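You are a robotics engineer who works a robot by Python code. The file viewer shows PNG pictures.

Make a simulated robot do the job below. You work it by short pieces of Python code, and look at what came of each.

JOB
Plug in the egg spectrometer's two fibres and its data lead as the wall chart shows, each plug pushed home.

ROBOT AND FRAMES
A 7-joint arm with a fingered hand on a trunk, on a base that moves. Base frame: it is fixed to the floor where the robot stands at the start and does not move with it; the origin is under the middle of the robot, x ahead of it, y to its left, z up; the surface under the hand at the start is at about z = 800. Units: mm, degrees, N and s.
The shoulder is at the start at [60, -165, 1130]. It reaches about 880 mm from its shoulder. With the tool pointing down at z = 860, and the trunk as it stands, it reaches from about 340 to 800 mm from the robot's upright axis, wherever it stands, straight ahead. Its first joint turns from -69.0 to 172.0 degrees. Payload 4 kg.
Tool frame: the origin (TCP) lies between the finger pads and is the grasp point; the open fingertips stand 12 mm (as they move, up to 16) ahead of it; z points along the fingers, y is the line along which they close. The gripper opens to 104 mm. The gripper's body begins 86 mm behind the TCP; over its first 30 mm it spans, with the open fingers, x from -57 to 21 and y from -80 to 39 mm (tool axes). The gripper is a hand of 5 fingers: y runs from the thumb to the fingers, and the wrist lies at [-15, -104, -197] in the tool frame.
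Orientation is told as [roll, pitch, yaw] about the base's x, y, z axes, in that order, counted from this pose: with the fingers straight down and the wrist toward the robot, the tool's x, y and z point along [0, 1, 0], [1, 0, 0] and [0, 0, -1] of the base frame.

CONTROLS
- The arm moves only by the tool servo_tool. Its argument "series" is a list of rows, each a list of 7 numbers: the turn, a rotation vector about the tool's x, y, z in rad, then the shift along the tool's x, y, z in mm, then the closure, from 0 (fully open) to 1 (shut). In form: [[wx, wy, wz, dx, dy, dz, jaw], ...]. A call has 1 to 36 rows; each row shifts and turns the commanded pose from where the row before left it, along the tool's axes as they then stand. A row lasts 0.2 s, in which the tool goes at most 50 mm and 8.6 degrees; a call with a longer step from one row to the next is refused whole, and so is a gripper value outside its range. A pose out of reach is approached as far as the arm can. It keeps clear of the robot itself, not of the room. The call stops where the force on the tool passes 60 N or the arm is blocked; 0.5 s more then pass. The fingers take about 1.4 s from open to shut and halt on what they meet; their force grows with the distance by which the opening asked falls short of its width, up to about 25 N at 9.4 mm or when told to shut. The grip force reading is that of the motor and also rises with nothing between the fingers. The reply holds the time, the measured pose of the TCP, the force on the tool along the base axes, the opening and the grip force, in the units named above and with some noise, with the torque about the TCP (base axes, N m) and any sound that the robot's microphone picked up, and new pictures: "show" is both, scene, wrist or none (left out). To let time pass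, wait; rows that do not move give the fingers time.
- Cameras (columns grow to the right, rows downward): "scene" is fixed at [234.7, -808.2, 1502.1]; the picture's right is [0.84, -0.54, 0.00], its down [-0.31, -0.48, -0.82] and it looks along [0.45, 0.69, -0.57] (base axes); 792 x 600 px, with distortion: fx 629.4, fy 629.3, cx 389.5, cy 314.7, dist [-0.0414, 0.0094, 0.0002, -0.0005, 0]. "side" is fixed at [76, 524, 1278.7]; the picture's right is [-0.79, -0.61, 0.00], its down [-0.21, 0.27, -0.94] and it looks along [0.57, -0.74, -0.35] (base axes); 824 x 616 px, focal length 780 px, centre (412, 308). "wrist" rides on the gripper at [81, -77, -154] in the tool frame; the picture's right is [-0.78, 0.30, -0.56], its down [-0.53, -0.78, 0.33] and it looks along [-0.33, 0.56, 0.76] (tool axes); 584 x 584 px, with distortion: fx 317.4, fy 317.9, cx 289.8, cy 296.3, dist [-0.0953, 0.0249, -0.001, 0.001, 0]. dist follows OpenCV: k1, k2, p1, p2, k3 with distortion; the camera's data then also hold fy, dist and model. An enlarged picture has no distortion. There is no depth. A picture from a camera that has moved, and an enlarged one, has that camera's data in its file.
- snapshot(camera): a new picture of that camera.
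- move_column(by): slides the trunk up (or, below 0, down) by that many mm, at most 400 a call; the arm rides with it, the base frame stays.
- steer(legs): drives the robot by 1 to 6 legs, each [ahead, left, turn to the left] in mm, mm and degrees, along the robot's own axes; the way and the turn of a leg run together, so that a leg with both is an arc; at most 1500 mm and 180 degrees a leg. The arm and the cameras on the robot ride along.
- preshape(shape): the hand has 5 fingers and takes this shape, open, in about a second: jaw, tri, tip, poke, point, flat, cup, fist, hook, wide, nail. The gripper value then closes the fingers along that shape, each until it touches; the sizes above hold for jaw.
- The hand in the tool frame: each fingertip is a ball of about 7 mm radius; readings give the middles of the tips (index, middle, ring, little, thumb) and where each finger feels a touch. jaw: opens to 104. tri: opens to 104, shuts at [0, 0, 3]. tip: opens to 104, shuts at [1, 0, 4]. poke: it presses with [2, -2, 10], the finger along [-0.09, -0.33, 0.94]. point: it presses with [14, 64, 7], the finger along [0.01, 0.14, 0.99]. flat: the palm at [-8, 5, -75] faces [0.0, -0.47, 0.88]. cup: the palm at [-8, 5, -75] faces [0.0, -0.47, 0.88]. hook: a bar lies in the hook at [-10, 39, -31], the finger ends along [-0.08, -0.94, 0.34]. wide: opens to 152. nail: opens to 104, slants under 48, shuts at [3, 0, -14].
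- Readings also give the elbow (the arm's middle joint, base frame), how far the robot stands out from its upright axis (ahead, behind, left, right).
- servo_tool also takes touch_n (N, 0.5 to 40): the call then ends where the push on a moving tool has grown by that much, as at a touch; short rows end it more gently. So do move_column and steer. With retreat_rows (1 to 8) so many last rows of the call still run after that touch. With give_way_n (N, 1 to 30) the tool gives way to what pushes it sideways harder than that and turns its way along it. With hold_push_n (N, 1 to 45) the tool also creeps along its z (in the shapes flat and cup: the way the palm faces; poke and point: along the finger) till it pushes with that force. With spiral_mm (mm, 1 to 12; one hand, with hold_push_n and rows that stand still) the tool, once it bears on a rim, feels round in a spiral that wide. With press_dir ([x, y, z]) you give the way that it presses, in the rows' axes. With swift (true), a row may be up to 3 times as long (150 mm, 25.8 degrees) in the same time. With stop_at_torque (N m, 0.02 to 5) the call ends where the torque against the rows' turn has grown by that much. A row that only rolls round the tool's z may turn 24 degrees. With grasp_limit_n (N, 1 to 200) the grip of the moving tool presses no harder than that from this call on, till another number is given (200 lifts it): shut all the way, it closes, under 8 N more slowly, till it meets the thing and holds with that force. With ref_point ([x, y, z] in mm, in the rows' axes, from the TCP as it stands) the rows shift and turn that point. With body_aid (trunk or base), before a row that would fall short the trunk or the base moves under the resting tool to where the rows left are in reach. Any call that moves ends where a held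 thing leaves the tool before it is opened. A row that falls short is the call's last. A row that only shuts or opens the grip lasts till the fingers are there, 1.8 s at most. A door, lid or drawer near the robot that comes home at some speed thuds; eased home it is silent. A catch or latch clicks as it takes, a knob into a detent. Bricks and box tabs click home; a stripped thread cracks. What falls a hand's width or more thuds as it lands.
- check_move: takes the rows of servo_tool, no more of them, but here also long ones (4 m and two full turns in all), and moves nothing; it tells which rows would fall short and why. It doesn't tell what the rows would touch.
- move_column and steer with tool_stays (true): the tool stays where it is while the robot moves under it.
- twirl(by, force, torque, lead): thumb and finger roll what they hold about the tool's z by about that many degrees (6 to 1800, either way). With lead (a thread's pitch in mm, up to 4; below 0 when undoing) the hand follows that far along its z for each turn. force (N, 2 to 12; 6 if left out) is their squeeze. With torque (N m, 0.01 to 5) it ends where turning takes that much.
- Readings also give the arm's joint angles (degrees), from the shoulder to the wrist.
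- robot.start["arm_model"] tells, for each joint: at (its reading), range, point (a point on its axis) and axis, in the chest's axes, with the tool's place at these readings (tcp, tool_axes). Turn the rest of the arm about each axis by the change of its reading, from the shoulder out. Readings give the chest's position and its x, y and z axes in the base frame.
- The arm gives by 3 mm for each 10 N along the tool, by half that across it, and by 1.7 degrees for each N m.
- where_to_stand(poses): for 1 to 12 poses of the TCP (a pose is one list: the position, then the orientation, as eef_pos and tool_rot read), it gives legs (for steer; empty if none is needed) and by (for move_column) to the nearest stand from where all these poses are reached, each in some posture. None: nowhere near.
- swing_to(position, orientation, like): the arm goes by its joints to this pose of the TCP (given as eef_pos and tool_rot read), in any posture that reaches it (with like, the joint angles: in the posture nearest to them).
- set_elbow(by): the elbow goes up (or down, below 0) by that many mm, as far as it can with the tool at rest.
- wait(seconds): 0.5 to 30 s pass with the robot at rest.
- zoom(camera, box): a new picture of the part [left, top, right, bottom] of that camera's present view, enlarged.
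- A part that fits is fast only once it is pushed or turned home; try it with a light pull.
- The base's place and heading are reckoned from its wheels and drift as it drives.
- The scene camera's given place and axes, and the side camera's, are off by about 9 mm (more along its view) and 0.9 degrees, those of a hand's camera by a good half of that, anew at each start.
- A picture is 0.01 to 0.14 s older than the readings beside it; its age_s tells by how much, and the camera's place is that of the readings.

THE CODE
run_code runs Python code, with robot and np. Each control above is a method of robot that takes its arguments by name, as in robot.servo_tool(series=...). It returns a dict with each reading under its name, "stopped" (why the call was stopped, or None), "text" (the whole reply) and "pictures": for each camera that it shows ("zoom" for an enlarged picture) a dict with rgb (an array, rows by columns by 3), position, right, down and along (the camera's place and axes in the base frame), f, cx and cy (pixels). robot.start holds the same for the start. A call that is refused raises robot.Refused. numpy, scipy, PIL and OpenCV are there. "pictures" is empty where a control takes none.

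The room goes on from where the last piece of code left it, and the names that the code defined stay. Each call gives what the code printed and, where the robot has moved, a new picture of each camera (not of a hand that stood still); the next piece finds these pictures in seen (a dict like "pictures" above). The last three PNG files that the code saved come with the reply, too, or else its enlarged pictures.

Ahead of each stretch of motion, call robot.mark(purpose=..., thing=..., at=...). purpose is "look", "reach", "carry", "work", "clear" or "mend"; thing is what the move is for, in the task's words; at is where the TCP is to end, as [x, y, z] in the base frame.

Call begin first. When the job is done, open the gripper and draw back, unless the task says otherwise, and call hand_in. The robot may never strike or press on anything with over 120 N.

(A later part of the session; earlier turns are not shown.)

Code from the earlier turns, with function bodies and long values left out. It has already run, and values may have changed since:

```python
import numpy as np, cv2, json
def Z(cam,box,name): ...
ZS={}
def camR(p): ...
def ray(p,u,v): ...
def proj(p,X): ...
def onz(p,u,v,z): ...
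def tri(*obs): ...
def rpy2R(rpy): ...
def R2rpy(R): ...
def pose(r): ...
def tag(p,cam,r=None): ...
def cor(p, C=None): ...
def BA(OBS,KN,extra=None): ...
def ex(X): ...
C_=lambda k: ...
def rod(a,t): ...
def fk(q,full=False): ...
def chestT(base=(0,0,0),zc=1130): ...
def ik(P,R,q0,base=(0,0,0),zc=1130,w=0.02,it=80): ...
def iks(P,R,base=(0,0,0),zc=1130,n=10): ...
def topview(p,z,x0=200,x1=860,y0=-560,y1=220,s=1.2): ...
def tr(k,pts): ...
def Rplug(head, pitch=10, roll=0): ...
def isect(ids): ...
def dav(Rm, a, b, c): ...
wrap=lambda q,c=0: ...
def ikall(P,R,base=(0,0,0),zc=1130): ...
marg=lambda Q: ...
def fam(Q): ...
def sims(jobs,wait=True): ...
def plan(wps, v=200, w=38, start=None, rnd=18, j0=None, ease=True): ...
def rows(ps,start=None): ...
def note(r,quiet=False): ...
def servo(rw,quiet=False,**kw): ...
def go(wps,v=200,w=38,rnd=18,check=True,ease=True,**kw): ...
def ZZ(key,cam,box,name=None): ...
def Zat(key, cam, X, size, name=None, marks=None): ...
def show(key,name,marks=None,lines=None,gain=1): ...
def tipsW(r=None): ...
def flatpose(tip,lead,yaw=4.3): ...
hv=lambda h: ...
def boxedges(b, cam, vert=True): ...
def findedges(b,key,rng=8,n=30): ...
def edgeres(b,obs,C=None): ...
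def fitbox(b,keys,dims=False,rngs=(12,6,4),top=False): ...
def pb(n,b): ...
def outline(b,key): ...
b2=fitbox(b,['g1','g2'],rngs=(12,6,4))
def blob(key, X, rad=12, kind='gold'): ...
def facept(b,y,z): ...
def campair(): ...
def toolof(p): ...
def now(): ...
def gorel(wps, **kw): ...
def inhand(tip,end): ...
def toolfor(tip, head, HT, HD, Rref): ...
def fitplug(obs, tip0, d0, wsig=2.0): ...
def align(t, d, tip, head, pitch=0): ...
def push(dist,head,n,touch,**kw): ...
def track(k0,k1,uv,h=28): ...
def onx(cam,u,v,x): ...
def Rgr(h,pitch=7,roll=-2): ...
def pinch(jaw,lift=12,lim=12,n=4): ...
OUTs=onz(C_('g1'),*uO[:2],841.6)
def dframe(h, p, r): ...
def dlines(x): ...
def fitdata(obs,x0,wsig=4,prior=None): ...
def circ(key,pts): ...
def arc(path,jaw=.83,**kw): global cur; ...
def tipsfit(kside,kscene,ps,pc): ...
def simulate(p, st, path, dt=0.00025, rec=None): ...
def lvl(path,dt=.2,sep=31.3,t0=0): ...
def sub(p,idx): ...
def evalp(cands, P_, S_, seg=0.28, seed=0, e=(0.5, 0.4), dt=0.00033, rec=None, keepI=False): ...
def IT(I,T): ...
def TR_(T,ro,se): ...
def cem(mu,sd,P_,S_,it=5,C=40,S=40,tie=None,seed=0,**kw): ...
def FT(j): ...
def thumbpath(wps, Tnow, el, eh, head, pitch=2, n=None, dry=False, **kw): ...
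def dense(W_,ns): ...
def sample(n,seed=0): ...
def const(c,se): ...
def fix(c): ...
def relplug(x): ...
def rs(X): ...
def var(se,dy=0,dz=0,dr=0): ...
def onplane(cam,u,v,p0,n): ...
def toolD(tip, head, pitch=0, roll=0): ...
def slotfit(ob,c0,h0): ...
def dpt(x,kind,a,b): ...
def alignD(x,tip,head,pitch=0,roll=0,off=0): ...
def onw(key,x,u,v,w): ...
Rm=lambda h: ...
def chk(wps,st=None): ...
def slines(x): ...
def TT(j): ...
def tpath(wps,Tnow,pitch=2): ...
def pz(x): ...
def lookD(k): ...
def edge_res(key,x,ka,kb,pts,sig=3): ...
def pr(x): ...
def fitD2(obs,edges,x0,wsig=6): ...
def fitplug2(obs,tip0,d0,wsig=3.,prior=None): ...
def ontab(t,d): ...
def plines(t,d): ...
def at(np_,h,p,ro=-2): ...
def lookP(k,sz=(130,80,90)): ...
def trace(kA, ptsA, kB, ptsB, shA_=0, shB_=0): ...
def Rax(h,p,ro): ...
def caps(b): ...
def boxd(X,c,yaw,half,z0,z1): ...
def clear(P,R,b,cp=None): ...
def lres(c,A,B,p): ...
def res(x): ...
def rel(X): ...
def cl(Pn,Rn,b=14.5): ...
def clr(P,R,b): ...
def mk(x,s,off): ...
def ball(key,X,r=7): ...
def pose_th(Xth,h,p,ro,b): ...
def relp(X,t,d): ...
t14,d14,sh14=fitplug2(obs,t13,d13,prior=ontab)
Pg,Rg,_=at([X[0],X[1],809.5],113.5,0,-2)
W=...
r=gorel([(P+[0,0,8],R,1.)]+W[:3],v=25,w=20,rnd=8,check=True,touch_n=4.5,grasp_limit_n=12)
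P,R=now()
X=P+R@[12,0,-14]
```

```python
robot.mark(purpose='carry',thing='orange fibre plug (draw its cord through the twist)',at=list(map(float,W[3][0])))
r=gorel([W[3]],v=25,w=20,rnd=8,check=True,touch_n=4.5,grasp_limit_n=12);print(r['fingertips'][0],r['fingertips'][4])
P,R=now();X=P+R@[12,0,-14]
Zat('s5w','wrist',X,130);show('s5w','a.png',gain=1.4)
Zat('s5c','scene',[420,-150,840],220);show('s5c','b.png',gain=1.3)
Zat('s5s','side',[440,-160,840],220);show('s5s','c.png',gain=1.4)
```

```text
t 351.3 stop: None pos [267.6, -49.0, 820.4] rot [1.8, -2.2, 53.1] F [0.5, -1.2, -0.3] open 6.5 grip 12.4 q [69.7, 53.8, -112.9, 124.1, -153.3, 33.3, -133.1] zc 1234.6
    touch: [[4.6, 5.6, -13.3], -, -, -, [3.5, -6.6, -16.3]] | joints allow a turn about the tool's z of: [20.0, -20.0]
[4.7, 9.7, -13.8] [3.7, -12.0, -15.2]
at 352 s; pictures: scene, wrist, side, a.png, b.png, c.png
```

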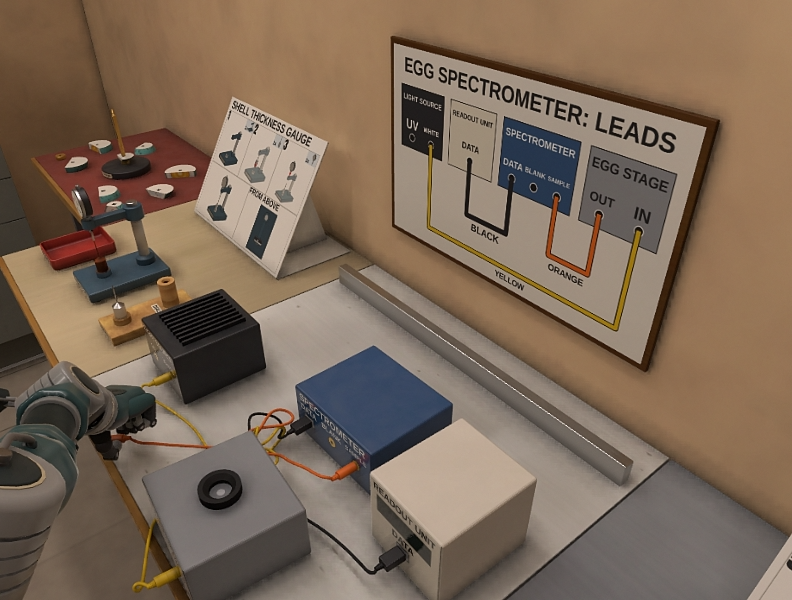

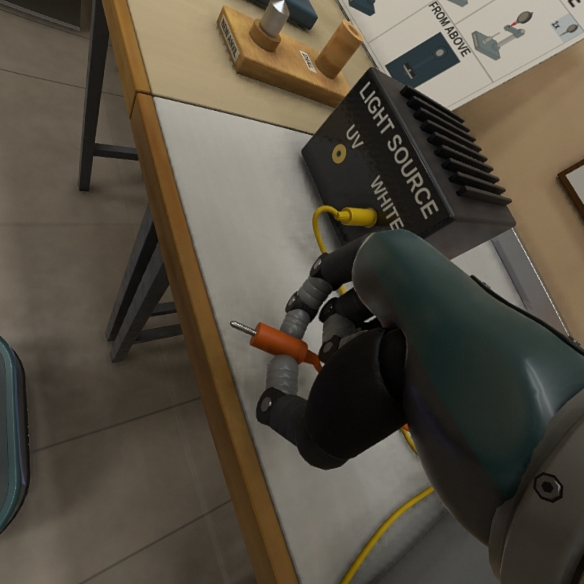

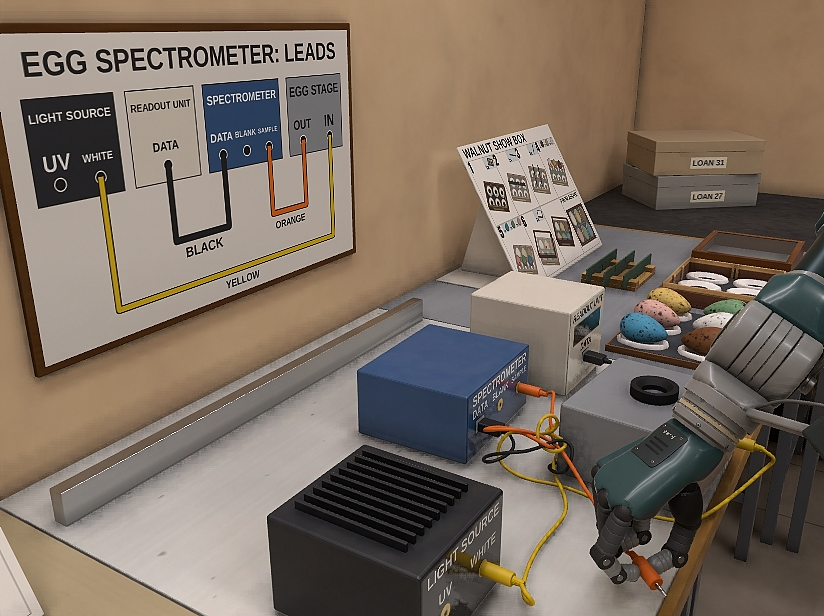

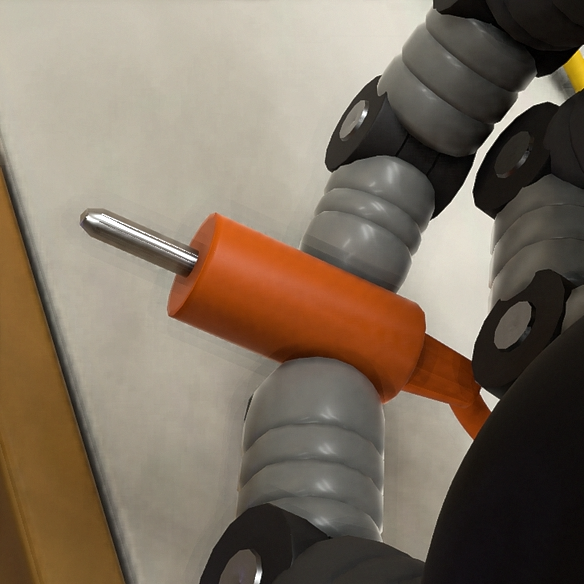

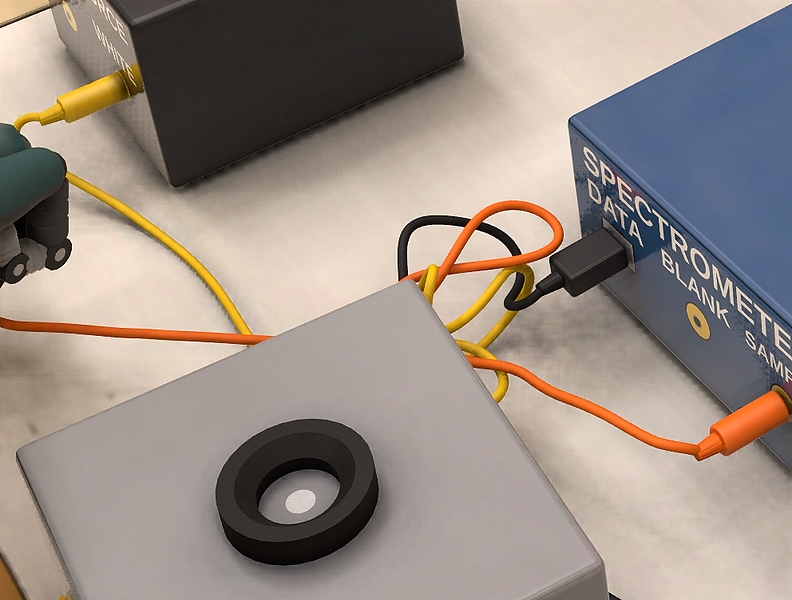

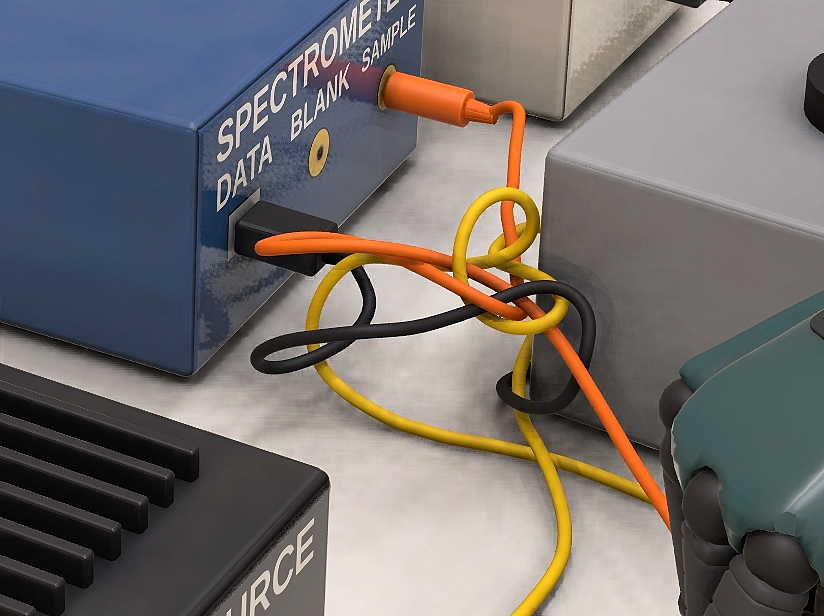

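```python
def tst(L):
    t=chk([at(*a)[:2] for a in L]);print([a[:2] for a in L][-1],t.split('fingertips')[0][:330].replace('\n',' | '))
A=([190,-5,838],144,2)
tst([A]);tst([([170,10,838],144,2)]);tst([([200,0,880],144,10)])
for z in (920,970,1010):
    for x in (260,300,340):
        print(z,x,end=' ');tst([A,([(190+x)/2,-40,(838+z)/2+20],130,2),([x,-90,z],95,2),([x-10,-130,z],50,2),([x-40,-180,z-10],10,2),([215,-229,900],0,3),([228,-229,841],0,3)])
```

```text
([190, -5, 838], 144) every row is in reach | 
([170, 10, 838], 144) every row is in reach | 
([200, 0, 880], 144) every row is in reach | 
920 260 ([228, -229, 841], 0) every row is in reach | 
920 300 ([228, -229, 841], 0) every row is in reach | 
920 340 ([228, -229, 841], 0) every row is in reach | 
970 260 ([228, -229, 841], 0) would fall short: row 3, 4, 5, 6, 7 (row 3: joint 4 at its end (1 is at the shoulder); short by 61.0 mm and 28.0 degrees; another posture of the arm reaches the last pose; with body_aid the robot looks for a place from which the rows are in reach) | 
970 300 ([228, -229, 841], 0) every row is in reach | 
970 340 ([228, -229, 841], 0) every row is in reach | 
1010 260 ([228, -229, 841], 0) would fall short: row 3, 4, 5, 6, 7 (row 3: joint 4 at its end (1 is at the shoulder); short by 90.0 mm and 35.0 degrees; another posture of the arm reaches the last pose; with body_aid the robot looks for a place from which the rows are in reach) | 
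1010 300 ([228, -229, 841], 0) every row is in reach | 
1010 340 ([228, -229, 841], 0) every row is in reach |
at 352 s; pictures: scene, wrist, side
```

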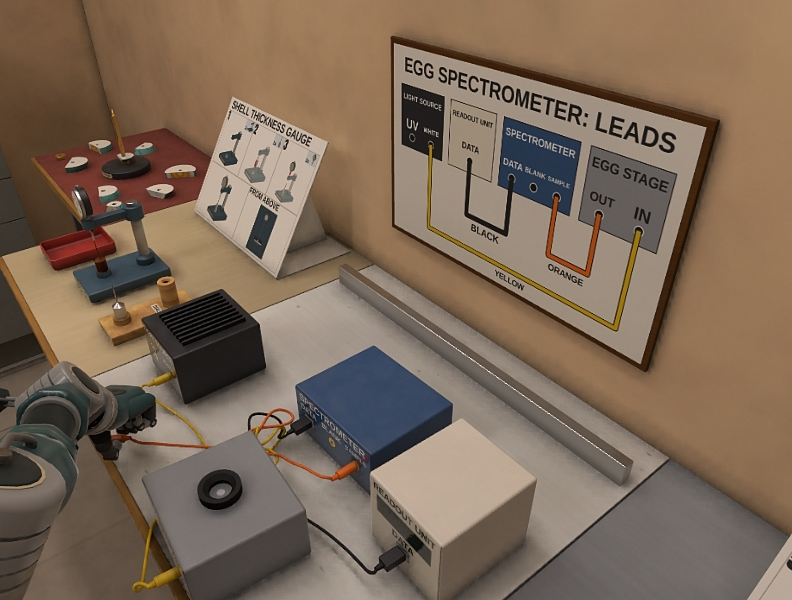

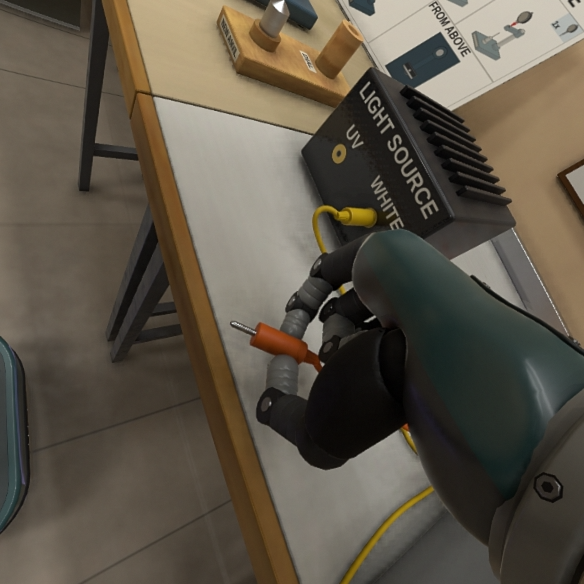

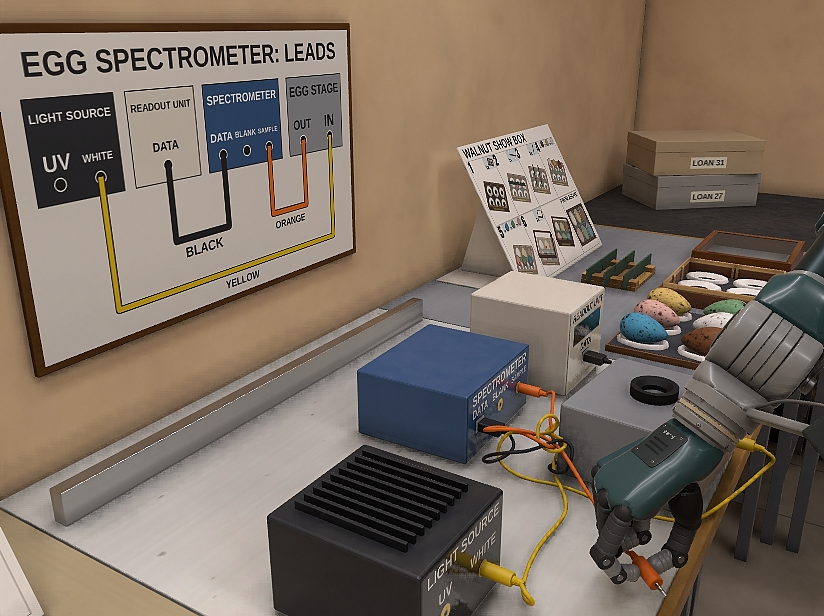

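```python
w=at([190,-5,842],144,2)
robot.mark(purpose='carry',thing='orange fibre plug (draw its cord through the twist)',at=list(map(float,w[0])))
r=gorel([w],v=25,w=20,rnd=8,check=True,touch_n=3.5,grasp_limit_n=12);print(r['fingertips'][0],r['fingertips'][4])
P,R=now();X=P+R@[12,0,-14]
Zat('s6w','wrist',X,130);show('s6w','a.png',gain=1.4)
Zat('s6c','scene',[420,-150,840],220);show('s6c','b.png',gain=1.3)
Zat('s6s','side',[430,-160,840],200);show('s6s','c.png',gain=1.4)
```

```text
t 355.8 stop: None pos [192.2, -7.0, 828.7] rot [2.1, -2.2, 54.1] F [0.7, -0.5, -0.1] open 6.5 grip 12.4 q [56.0, 50.7, -105.0, 134.2, -164.3, 48.1, -128.4] zc 1234.9
    touch: [[5.1, 5.5, -14.1], -, -, -, [5.5, -6.7, -15.7]] | joints allow a turn about the tool's z of: [0.0, -40.0]
[4.7, 9.7, -13.8] [5.9, -11.9, -15.2]
at 356 s; pictures: scene, wrist, side, a.png, b.png, c.png
```

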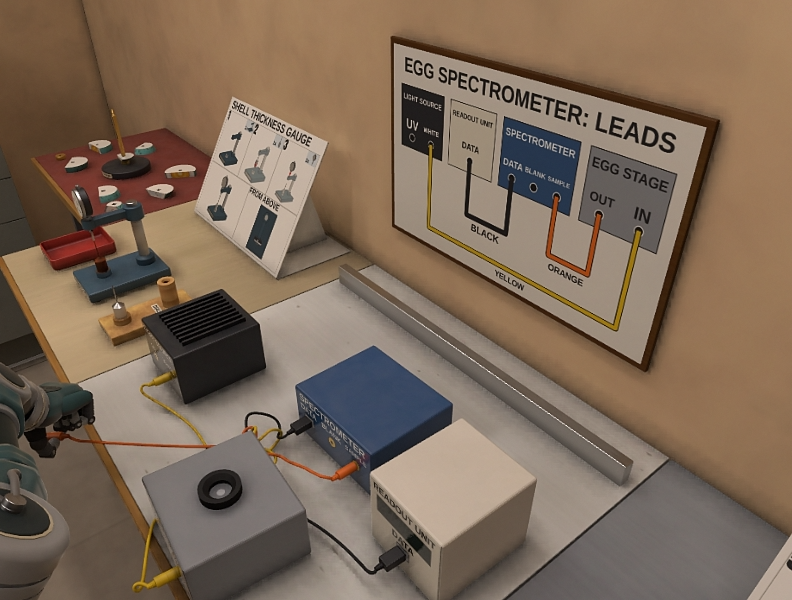

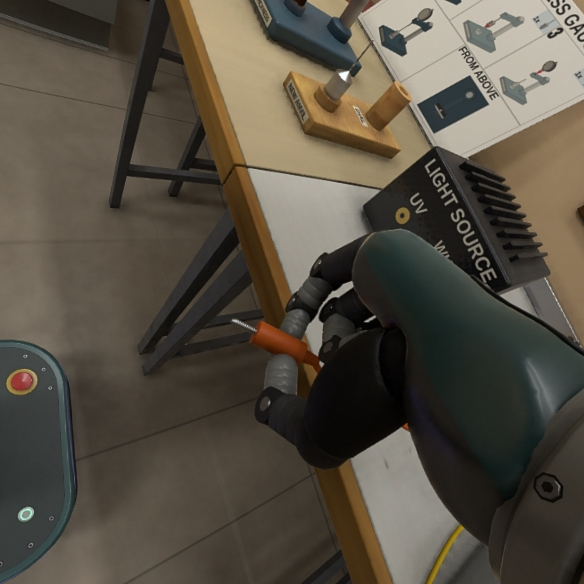

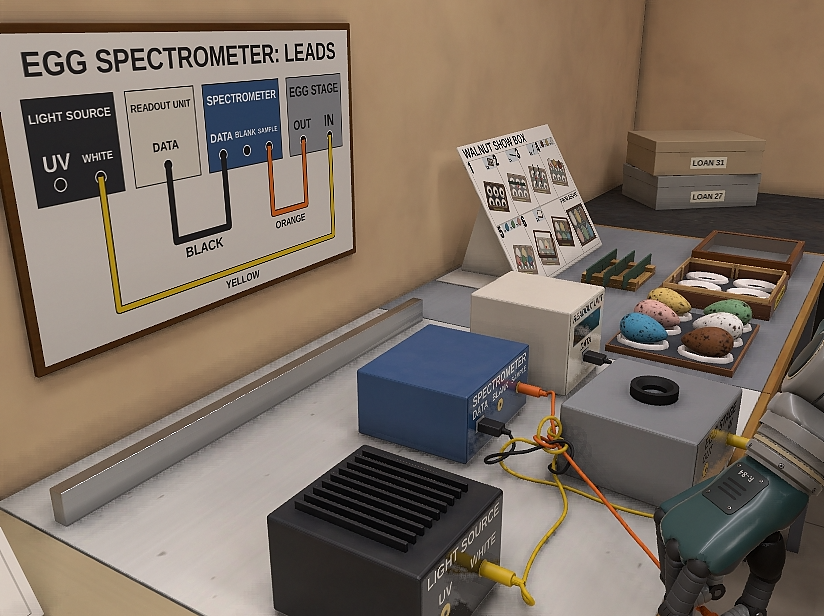

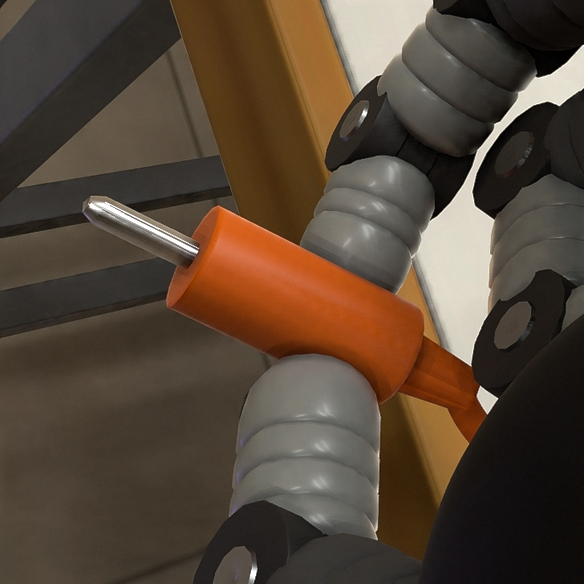

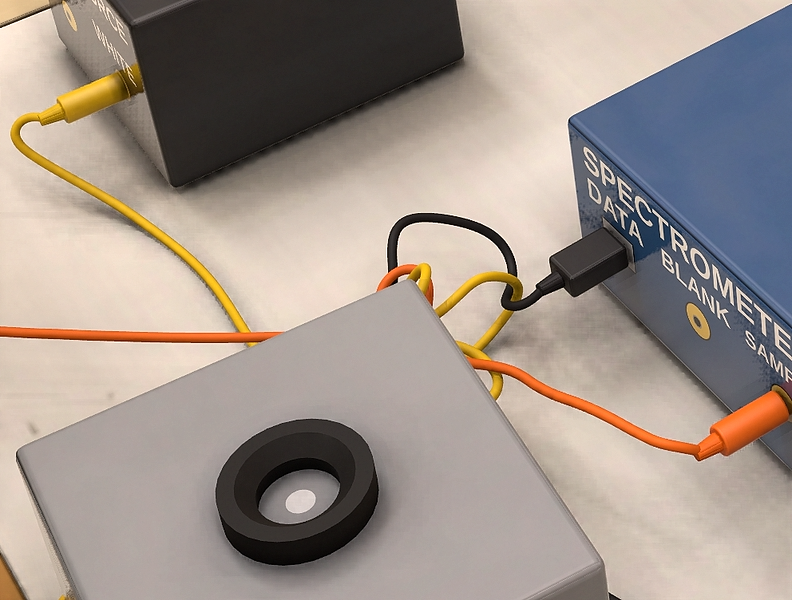

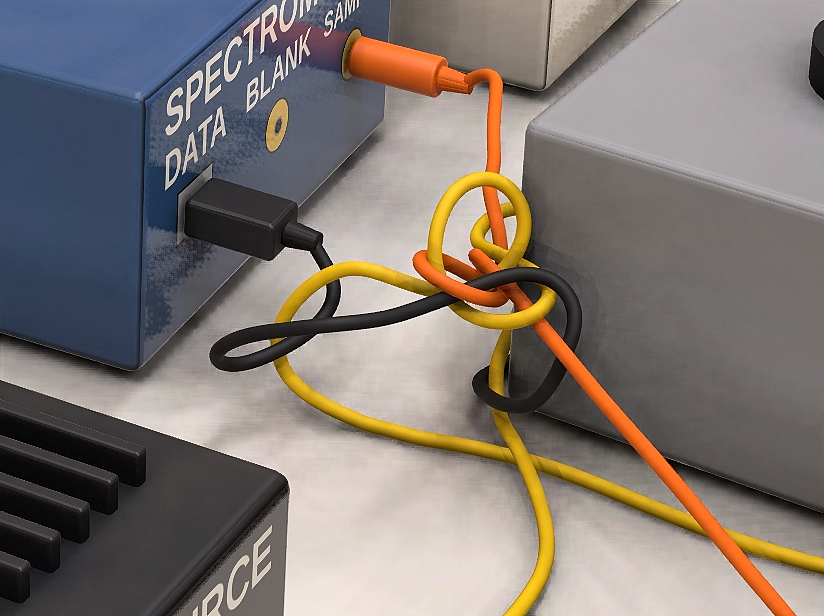

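```python
W=[at([228,-35,930],136,2),at([292,-78,1000],102,2),at([298,-112,1010],52,2),at([265,-140,985],0,2)]
robot.mark(purpose='carry',thing='orange fibre plug to the egg stage OUT socket',at=[225.,-229.,827.])
r=gorel(W,v=110,w=32,rnd=25,check=True,grasp_limit_n=12);print(r['fingertips'][0],r['fingertips'][4])
P,R=now();X=P+R@[12,0,-14]
Zat('s7w','wrist',X,200);show('s7w','a.png',gain=1.4)
Zat('s7c','scene',[330,-160,910],300);show('s7c','b.png',gain=1.3)
Zat('s7s','side',[330,-160,910],380);show('s7s','c.png',gain=1.4)
```

```text
t 361.9 stop: None pos [262.7, -140.0, 970.0] rot [1.8, -2.3, -90.0] F [-0.6, 0.0, -0.1] open 6.5 grip 11.9 q [101.7, 29.9, -116.6, 127.3, -92.4, 106.9, 6.1] zc 1234.8
    touch: [[4.3, 4.7, -13.7], -, -, -, [4.5, -6.8, -16.2]] | joints allow a turn about the tool's z of: [200.0, -50.0]
[4.7, 9.7, -13.8] [4.5, -11.6, -15.2]
at 362 s; pictures: scene, wrist, side, a.png, b.png, c.png
```

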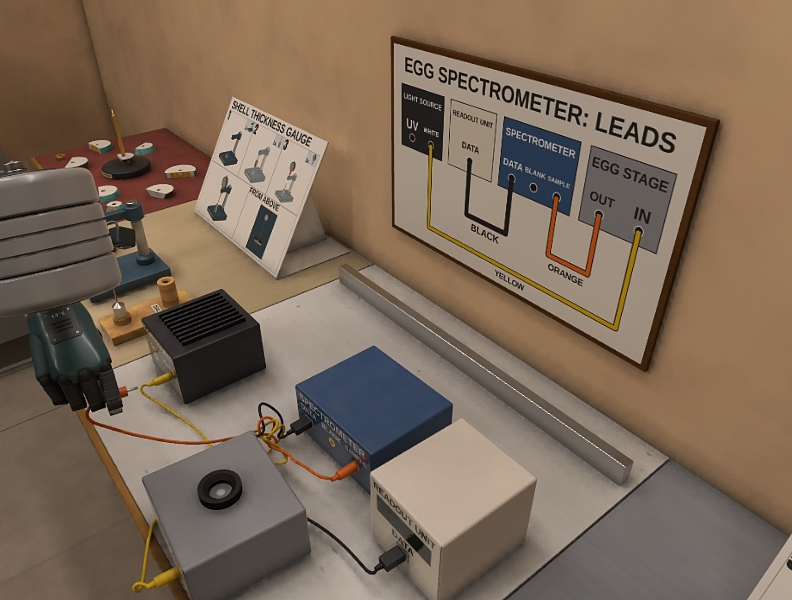

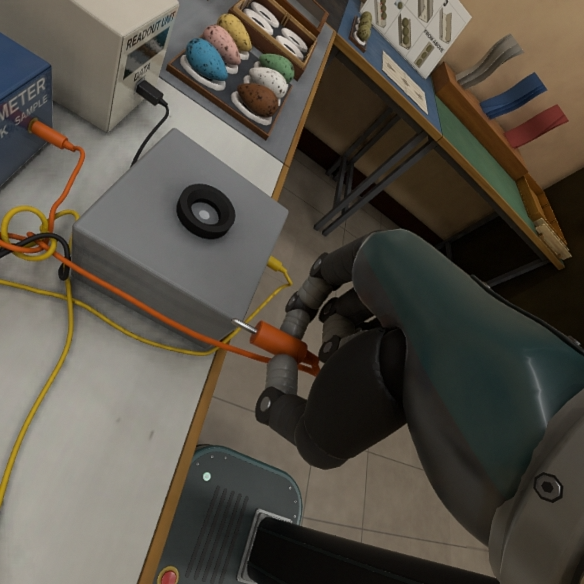

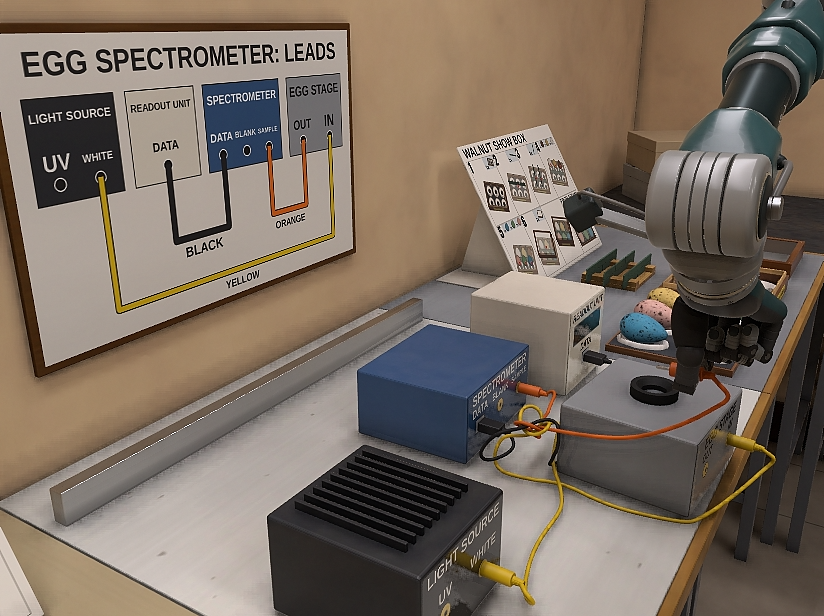

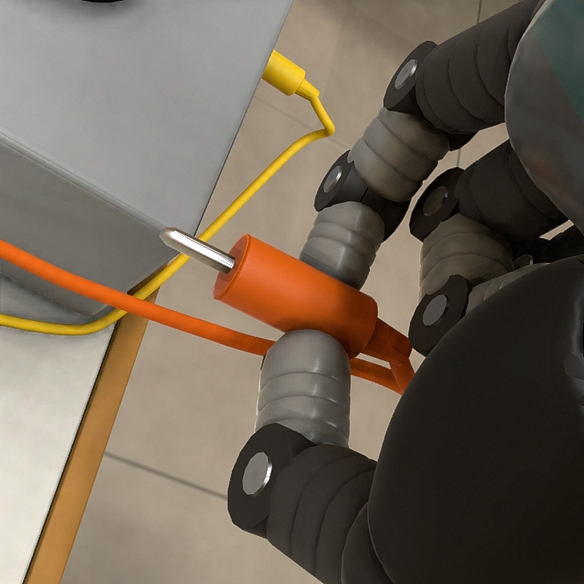

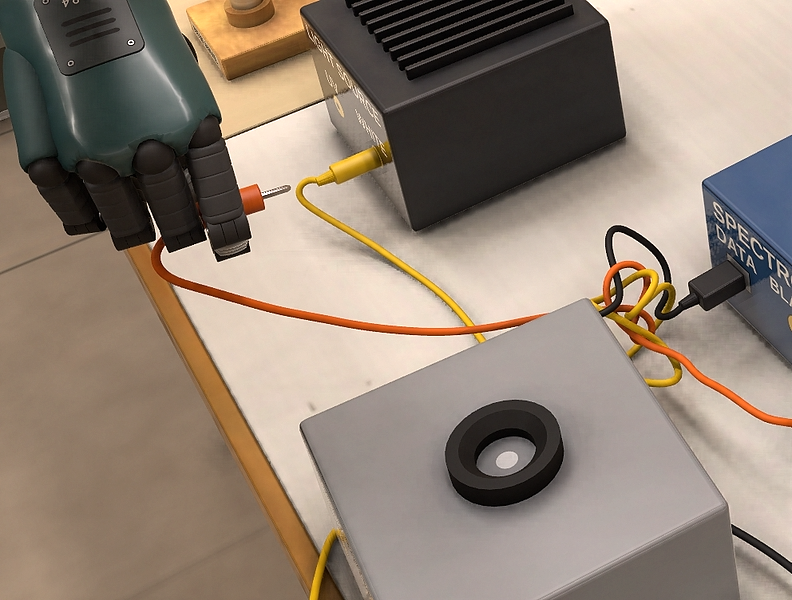

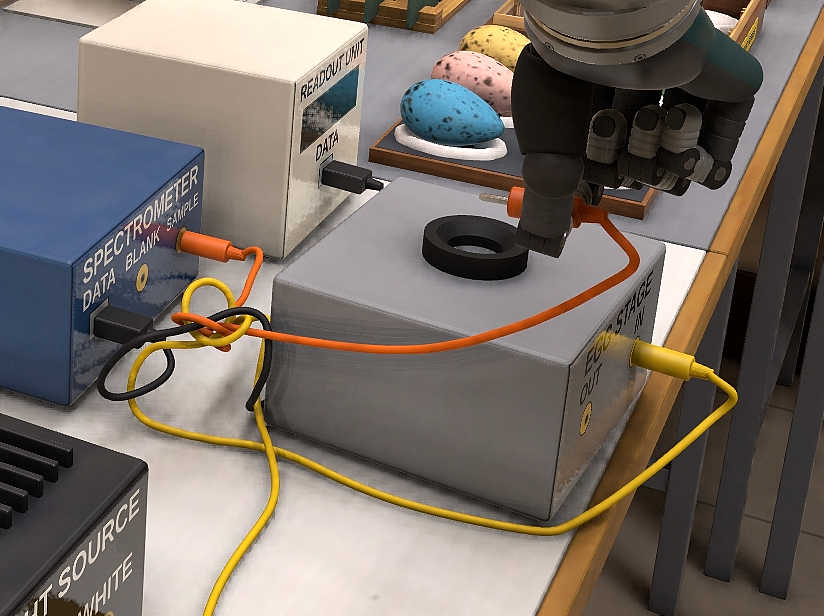

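```python
P,R=now();X=P+R@[14,0,-14]
Zat('s8w','wrist',X,130);show('s8w','a.png',gain=1.4)
Zat('s8s','side',X,110);show('s8s','c.png',gain=1.4)
Zat('s8o','side',OUTs,80);show('s8o','b.png',gain=1.6,marks=[OUTs])
print(OUTs)
```

```text
[ 264.74 -229.56  841.6 ]
at 362 s; pictures: a.png, c.png, b.png
```

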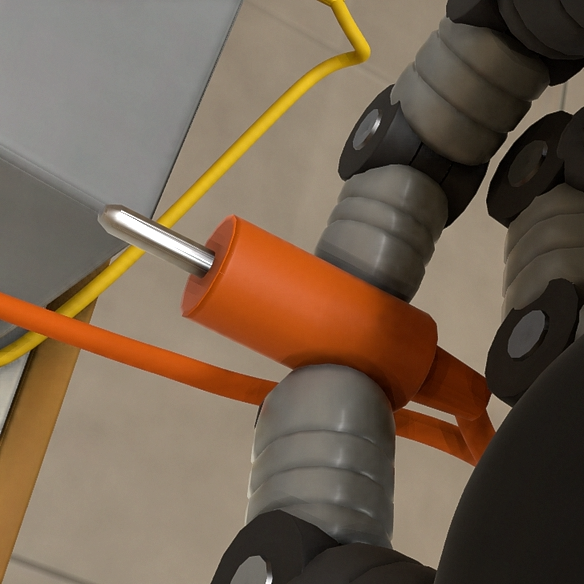

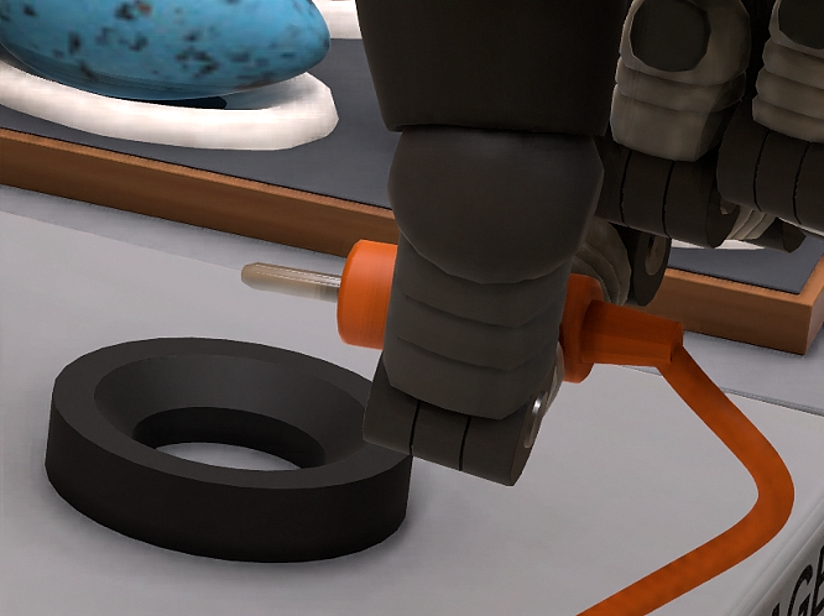

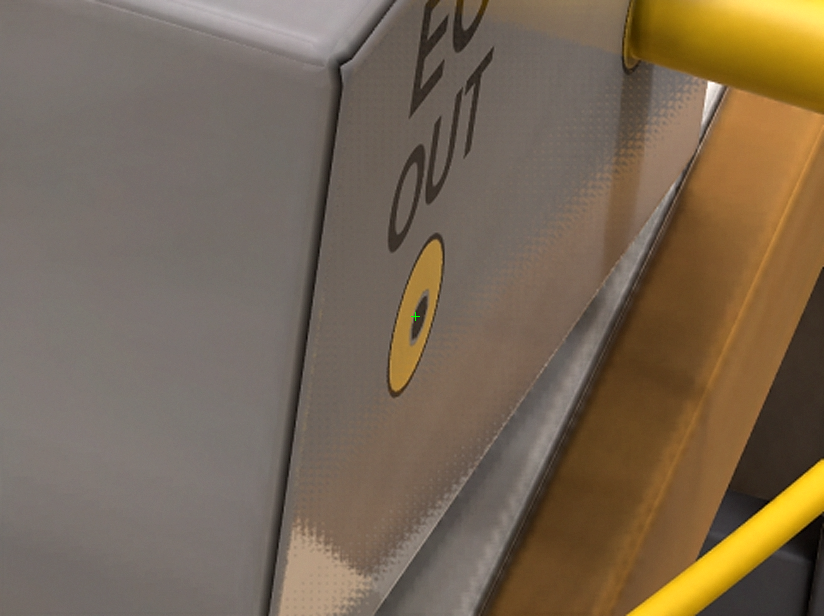

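```python
P,R=toolof(ZS['s8w'])
obs=[('s8w',2,118,220),('s8w',14,207,265),('s8w',None,405,357),('s8w',None,475,395),('s8s',2,260,276),('s8s',None,352,292),('s8s',None,575,328),('s8s',None,672,344),('s7c',2,286,188),('s7c',None,250,198)]
t15,d15,sh15=fitplug2(obs,P+R@[38,0,-14],R[:,0],wsig=2.5)
tl=R.T@(t15+sh15-P);dl=R.T@d15;print(tl,dl)
show('s8w','a.png',gain=1.4,lines=plines(t15+sh15,d15));show('s8s','c.png',gain=1.4,lines=plines(t15,d15))
Pa,Ra=align(t15,d15,OUTs-9*hv(.2),.2,0);print(Pa,Ra.round(2))
```

```text
tip [ 297.51 -136.82  984.3 ] head 2.5 pitch -4.5 +- [0.29 0.58 0.31] [0.48 0.44] wrist shift [ 5.3  -0.3  -1.87] res [-0.1  0.   0.6 -0.5 -1.5  1.  -0.4  0.2  0.3 -0.   0.  -0.6 -0.1  0.7  2.1 -0.1 -0.7]
[ 39.78  -3.53 -12.35] [ 0.99 -0.05  0.11]
[ 222.86 -232.68  823.58] [[ 0.99 -0.04  0.11]
 [-0.04 -1.   -0.04]
 [ 0.11  0.04 -0.99]]
at 362 s; pictures: a.png, c.png
```

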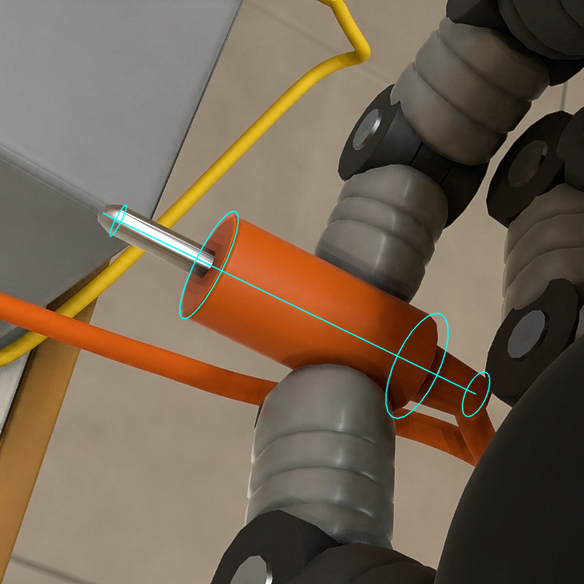

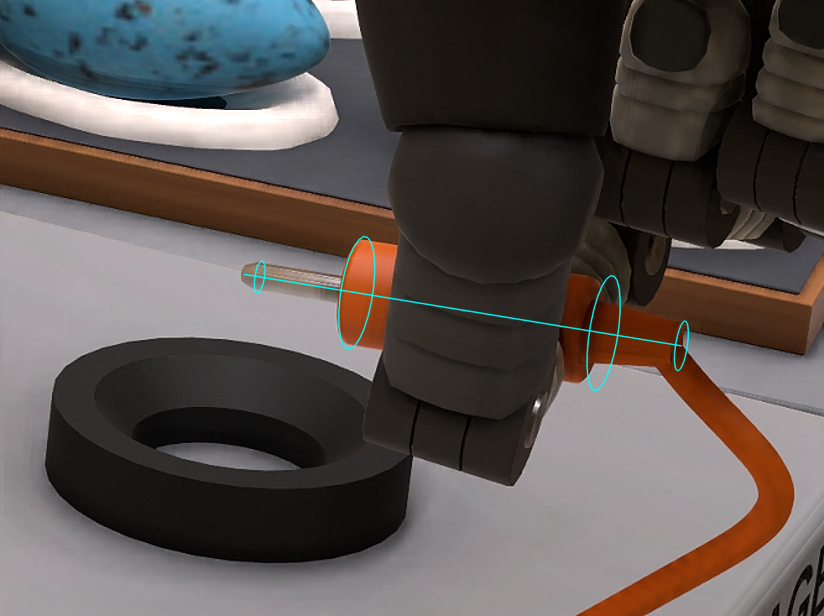

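```python
W=[(np.array([226,-148,900.]),Ra,1.),(np.array([214,-163,848.]),Ra,1.),(np.array([213,-208,829.]),Ra,1.),(Pa,Ra,1.)]
robot.mark(purpose='carry',thing='orange fibre plug to the egg stage OUT socket',at=list(map(float,Pa)))
r=gorel(W,v=70,w=30,rnd=15,check=True,grasp_limit_n=12);print(r['fingertips'][0],r['fingertips'][4])
P,R=now();X=P+R@[24,0,-14]
Zat('u1w','wrist',X,140);show('u1w','a.png',gain=1.5)
Zat('u1s','side',X,100);show('u1s','c.png',gain=1.5)
Zat('u1c','scene',X,90);show('u1c','b.png',gain=1.4)
```

```text
t 365.8 stop: None pos [221.2, -230.4, 825.6] rot [6.2, -2.3, -92.7] F [0.5, 0.7, -0.1] open 6.5 grip 11.9 q [85.1, 39.5, -135.0, 126.6, -123.8, 95.9, 13.8] zc 1241.9
    touch: [[5.0, 4.4, -14.2], -, -, -, [4.1, -6.5, -16.1]] | joints allow a turn about the tool's z of: [200.0, -40.0]
[4.7, 9.7, -13.8] [4.5, -11.6, -15.2]
at 366 s; pictures: scene, wrist, side, a.png, c.png, b.png
```

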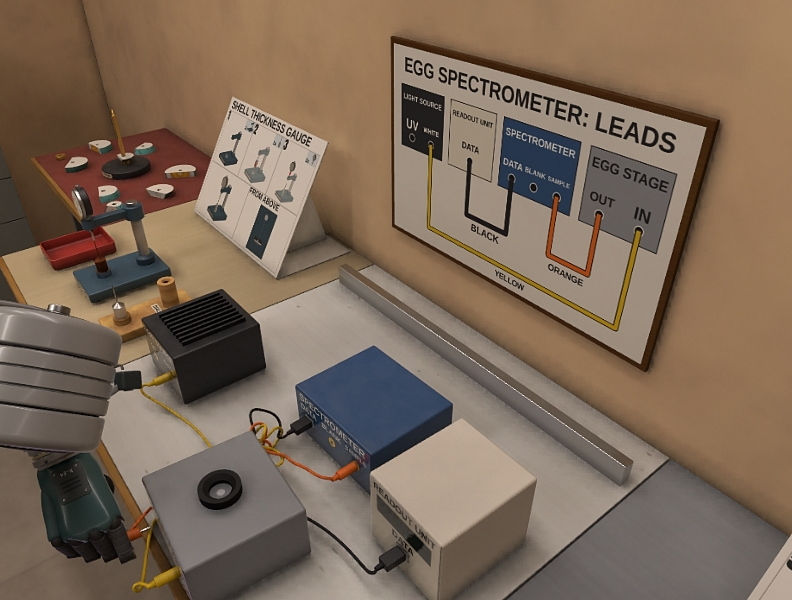

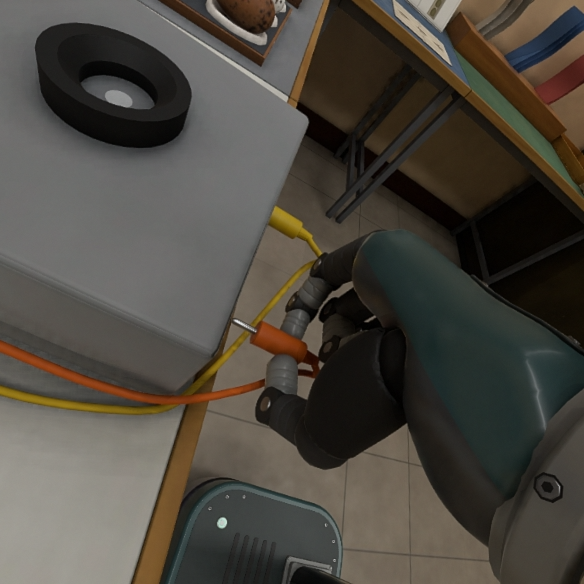

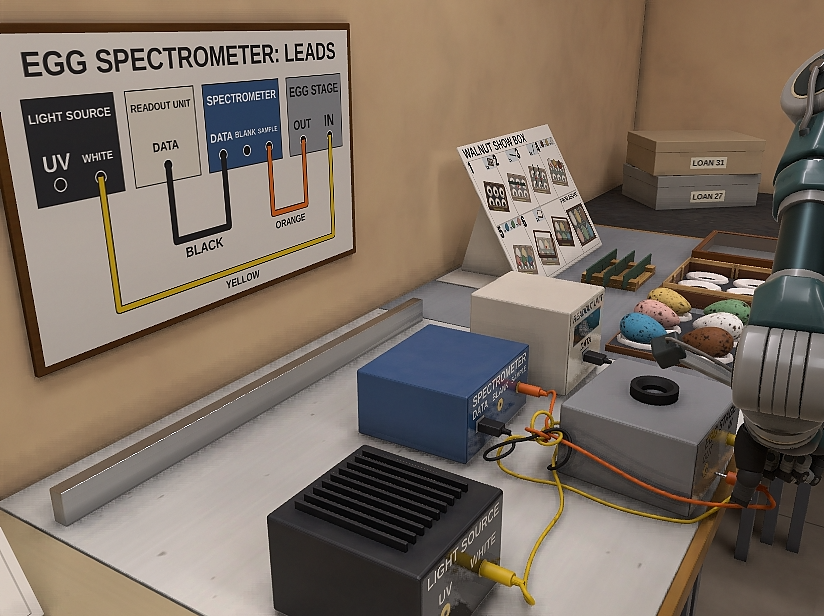

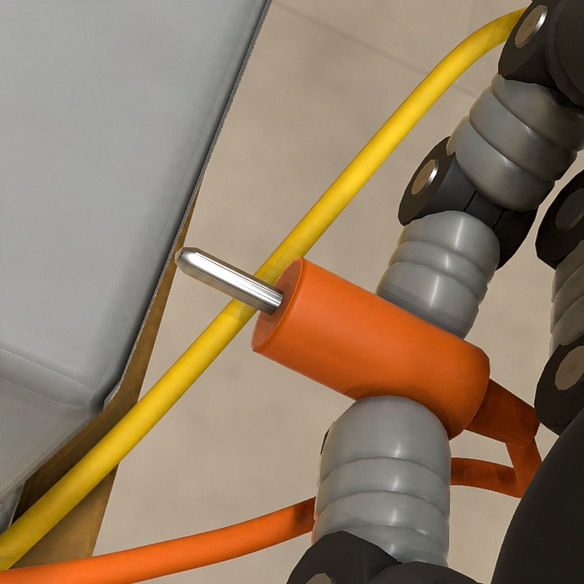

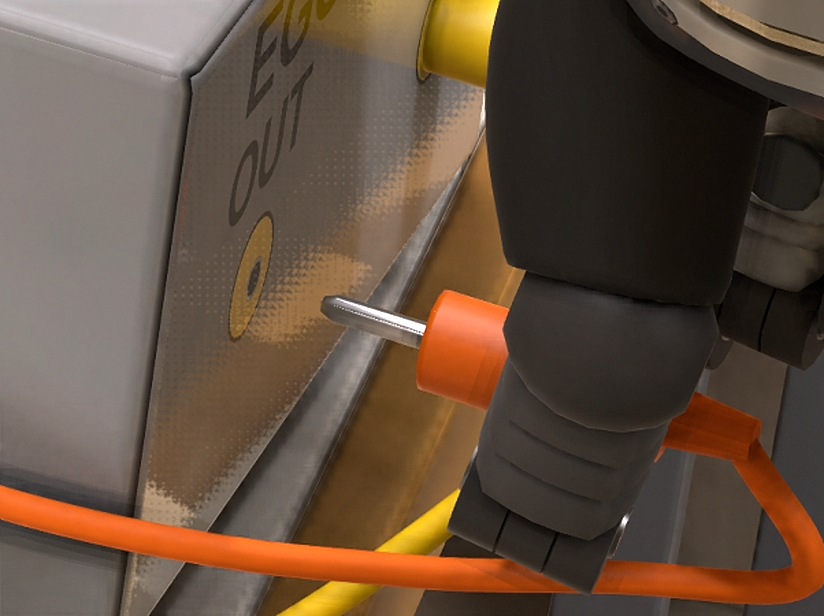

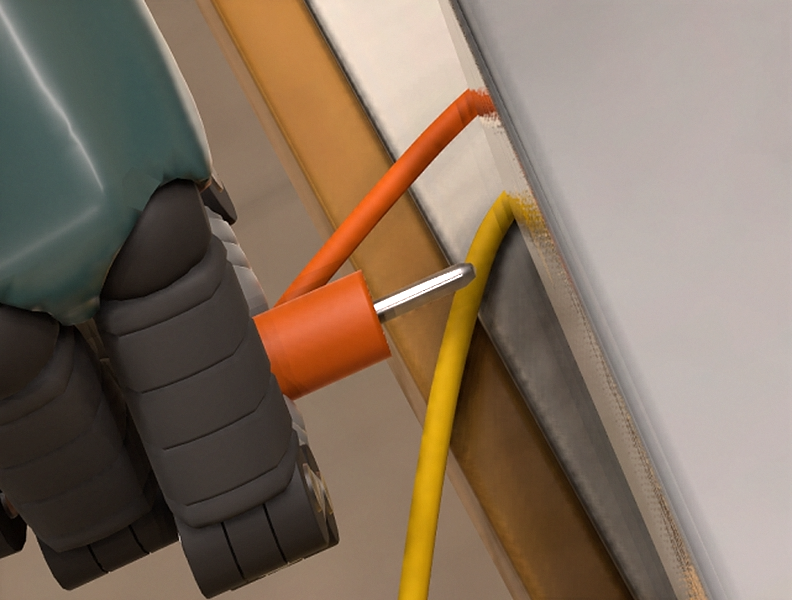

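```python
P,R=toolof(ZS['u1w'])
obs=[('u1w',2,192,262),('u1w',14,277,303),('u1w',None,460,391),('u1w',None,530,425),('u1s',2,337,309),('u1s',14,436,339),('u1s',None,748,438),('u1c',2,462,275),('u1c',14,375,314),('u1c',None,270,358)]
t16,d16,sh16=fitplug2(obs,OUTs-9*hv(0),hv(0),wsig=4)
print('in hand',R.T@(t16+sh16-P),R.T@d16)
c=cor(ZS['u1s']);print(proj(c,OUTs))
for x in (263.5,264.5,265.5): print(onplane(c,254,278,np.array([x,-229,841.]),hv(.2)) if True else 0)
print(onz(c,254,278,841.4))
show('u1s','c.png',gain=1.5,marks=[OUTs,t16+d16*((OUTs-t16)@hv(.2))],lines=plines(t16,d16));show('u1c','b.png',gain=1.4,marks=[OUTs],lines=plines(t16,d16)+outline(b2,'u1c'))
show('u1w','a.png',gain=1.5,marks=[OUTs+sh16],lines=plines(t16+sh16,d16)+[l+sh16 for l in outline(b2,'u1w')])
```

```text
tip [ 255.83 -229.93  840.77] head -0.7 pitch -1.1 +- [0.13 0.2  0.21] [0.41 0.44] wrist shift [5.14 0.27 0.69] res [ 0.6 -0.2 -0.2 -0.4 -0.3 -0.3  0.1  0.2 -1.   0.3  0.6 -1.1  0.1  0.  -0.6  0.8  1.3  0.1  0.2]
in hand [ 39.45  -2.73 -10.89] [ 0.99 -0.04  0.13]
[[250.28 277.28]]
[ 263.49 -226.39  843.52]
[ 264.51 -230.46  841.14]
[ 265.52 -234.53  838.76]
[ 264.39 -230.02  841.4 ]
at 366 s; pictures: c.png, b.png, a.png
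```

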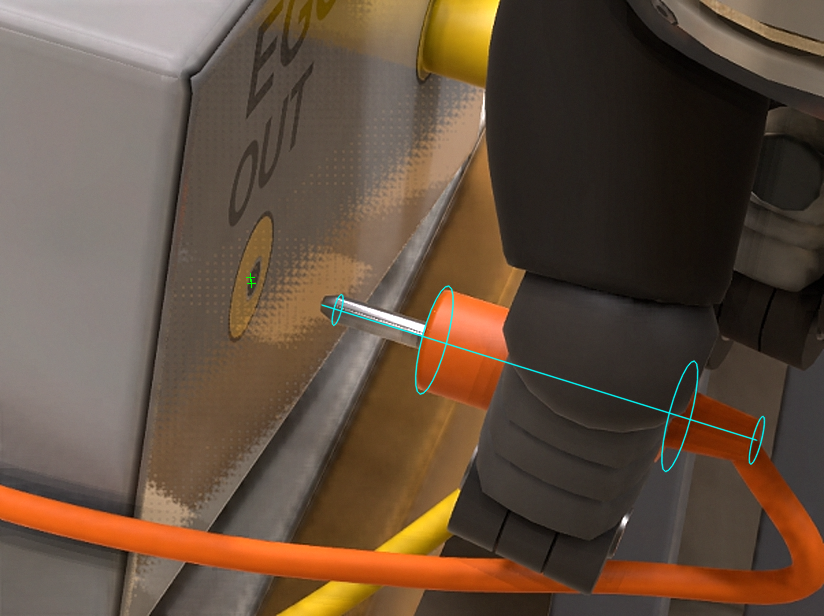

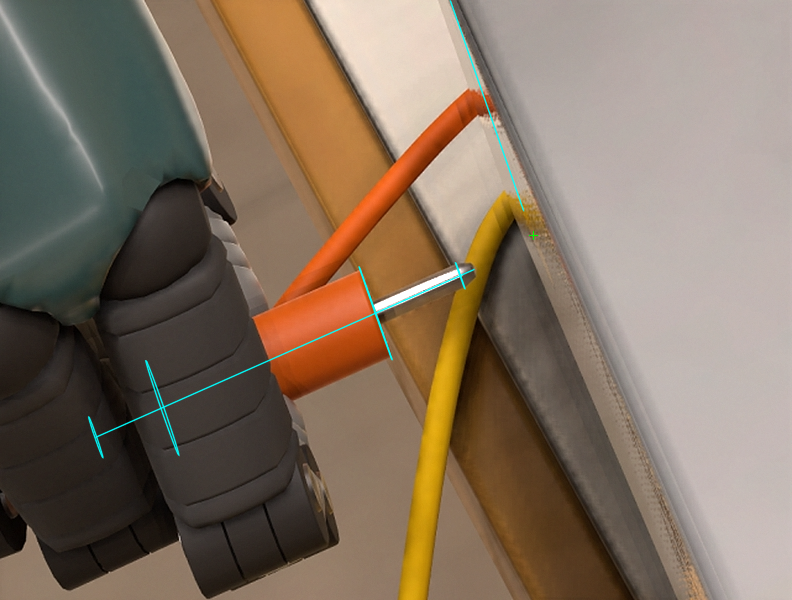

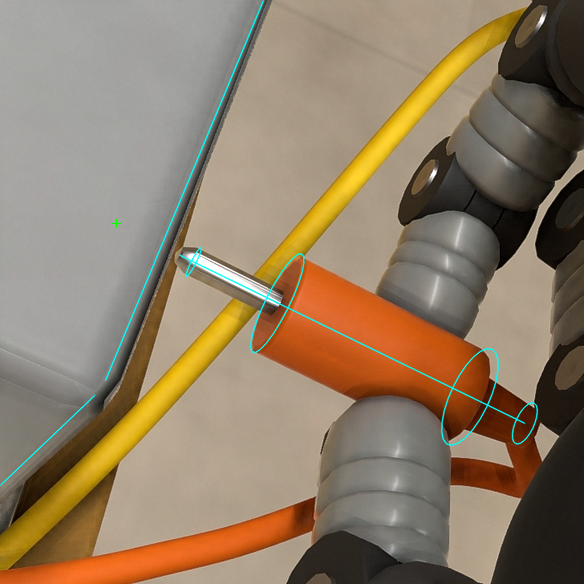

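```python
HO=np.array([264.5,-229.85,841.5])
Pa,Ra=align(t16,d16,HO-2*hv(.2),.2,0)
robot.mark(purpose='work',thing='orange fibre plug into the egg stage OUT socket',at=list(map(float,Pa+17*hv(.2))))
r=gorel([(Pa,Ra,1.)],v=15,w=10,rnd=1,touch_n=5,grasp_limit_n=12)
P,R=now();X=P+R@[28,0,-14]
Zat('u2w','wrist',X,140);show('u2w','a.png',gain=1.5)
Zat('u2s','side',X,70);show('u2s','c.png',gain=1.5)
Zat('u2c','scene',X,70);show('u2c','b.png',gain=1.4)
```

```text
t 367.3 stop: None pos [228.9, -230.5, 823.5] rot [7.2, -2.2, -91.7] F [0.5, -0.3, -0.6] open 6.5 grip 12.4 q [85.3, 39.5, -135.4, 126.2, -125.2, 95.5, 13.3] zc 1241.9
    touch: [[5.2, 5.1, -14.2], -, -, -, [4.2, -6.9, -16.4]] | joints allow a turn about the tool's z of: [200.0, -40.0]
at 367 s; pictures: scene, wrist, side, a.png, c.png, b.png
```

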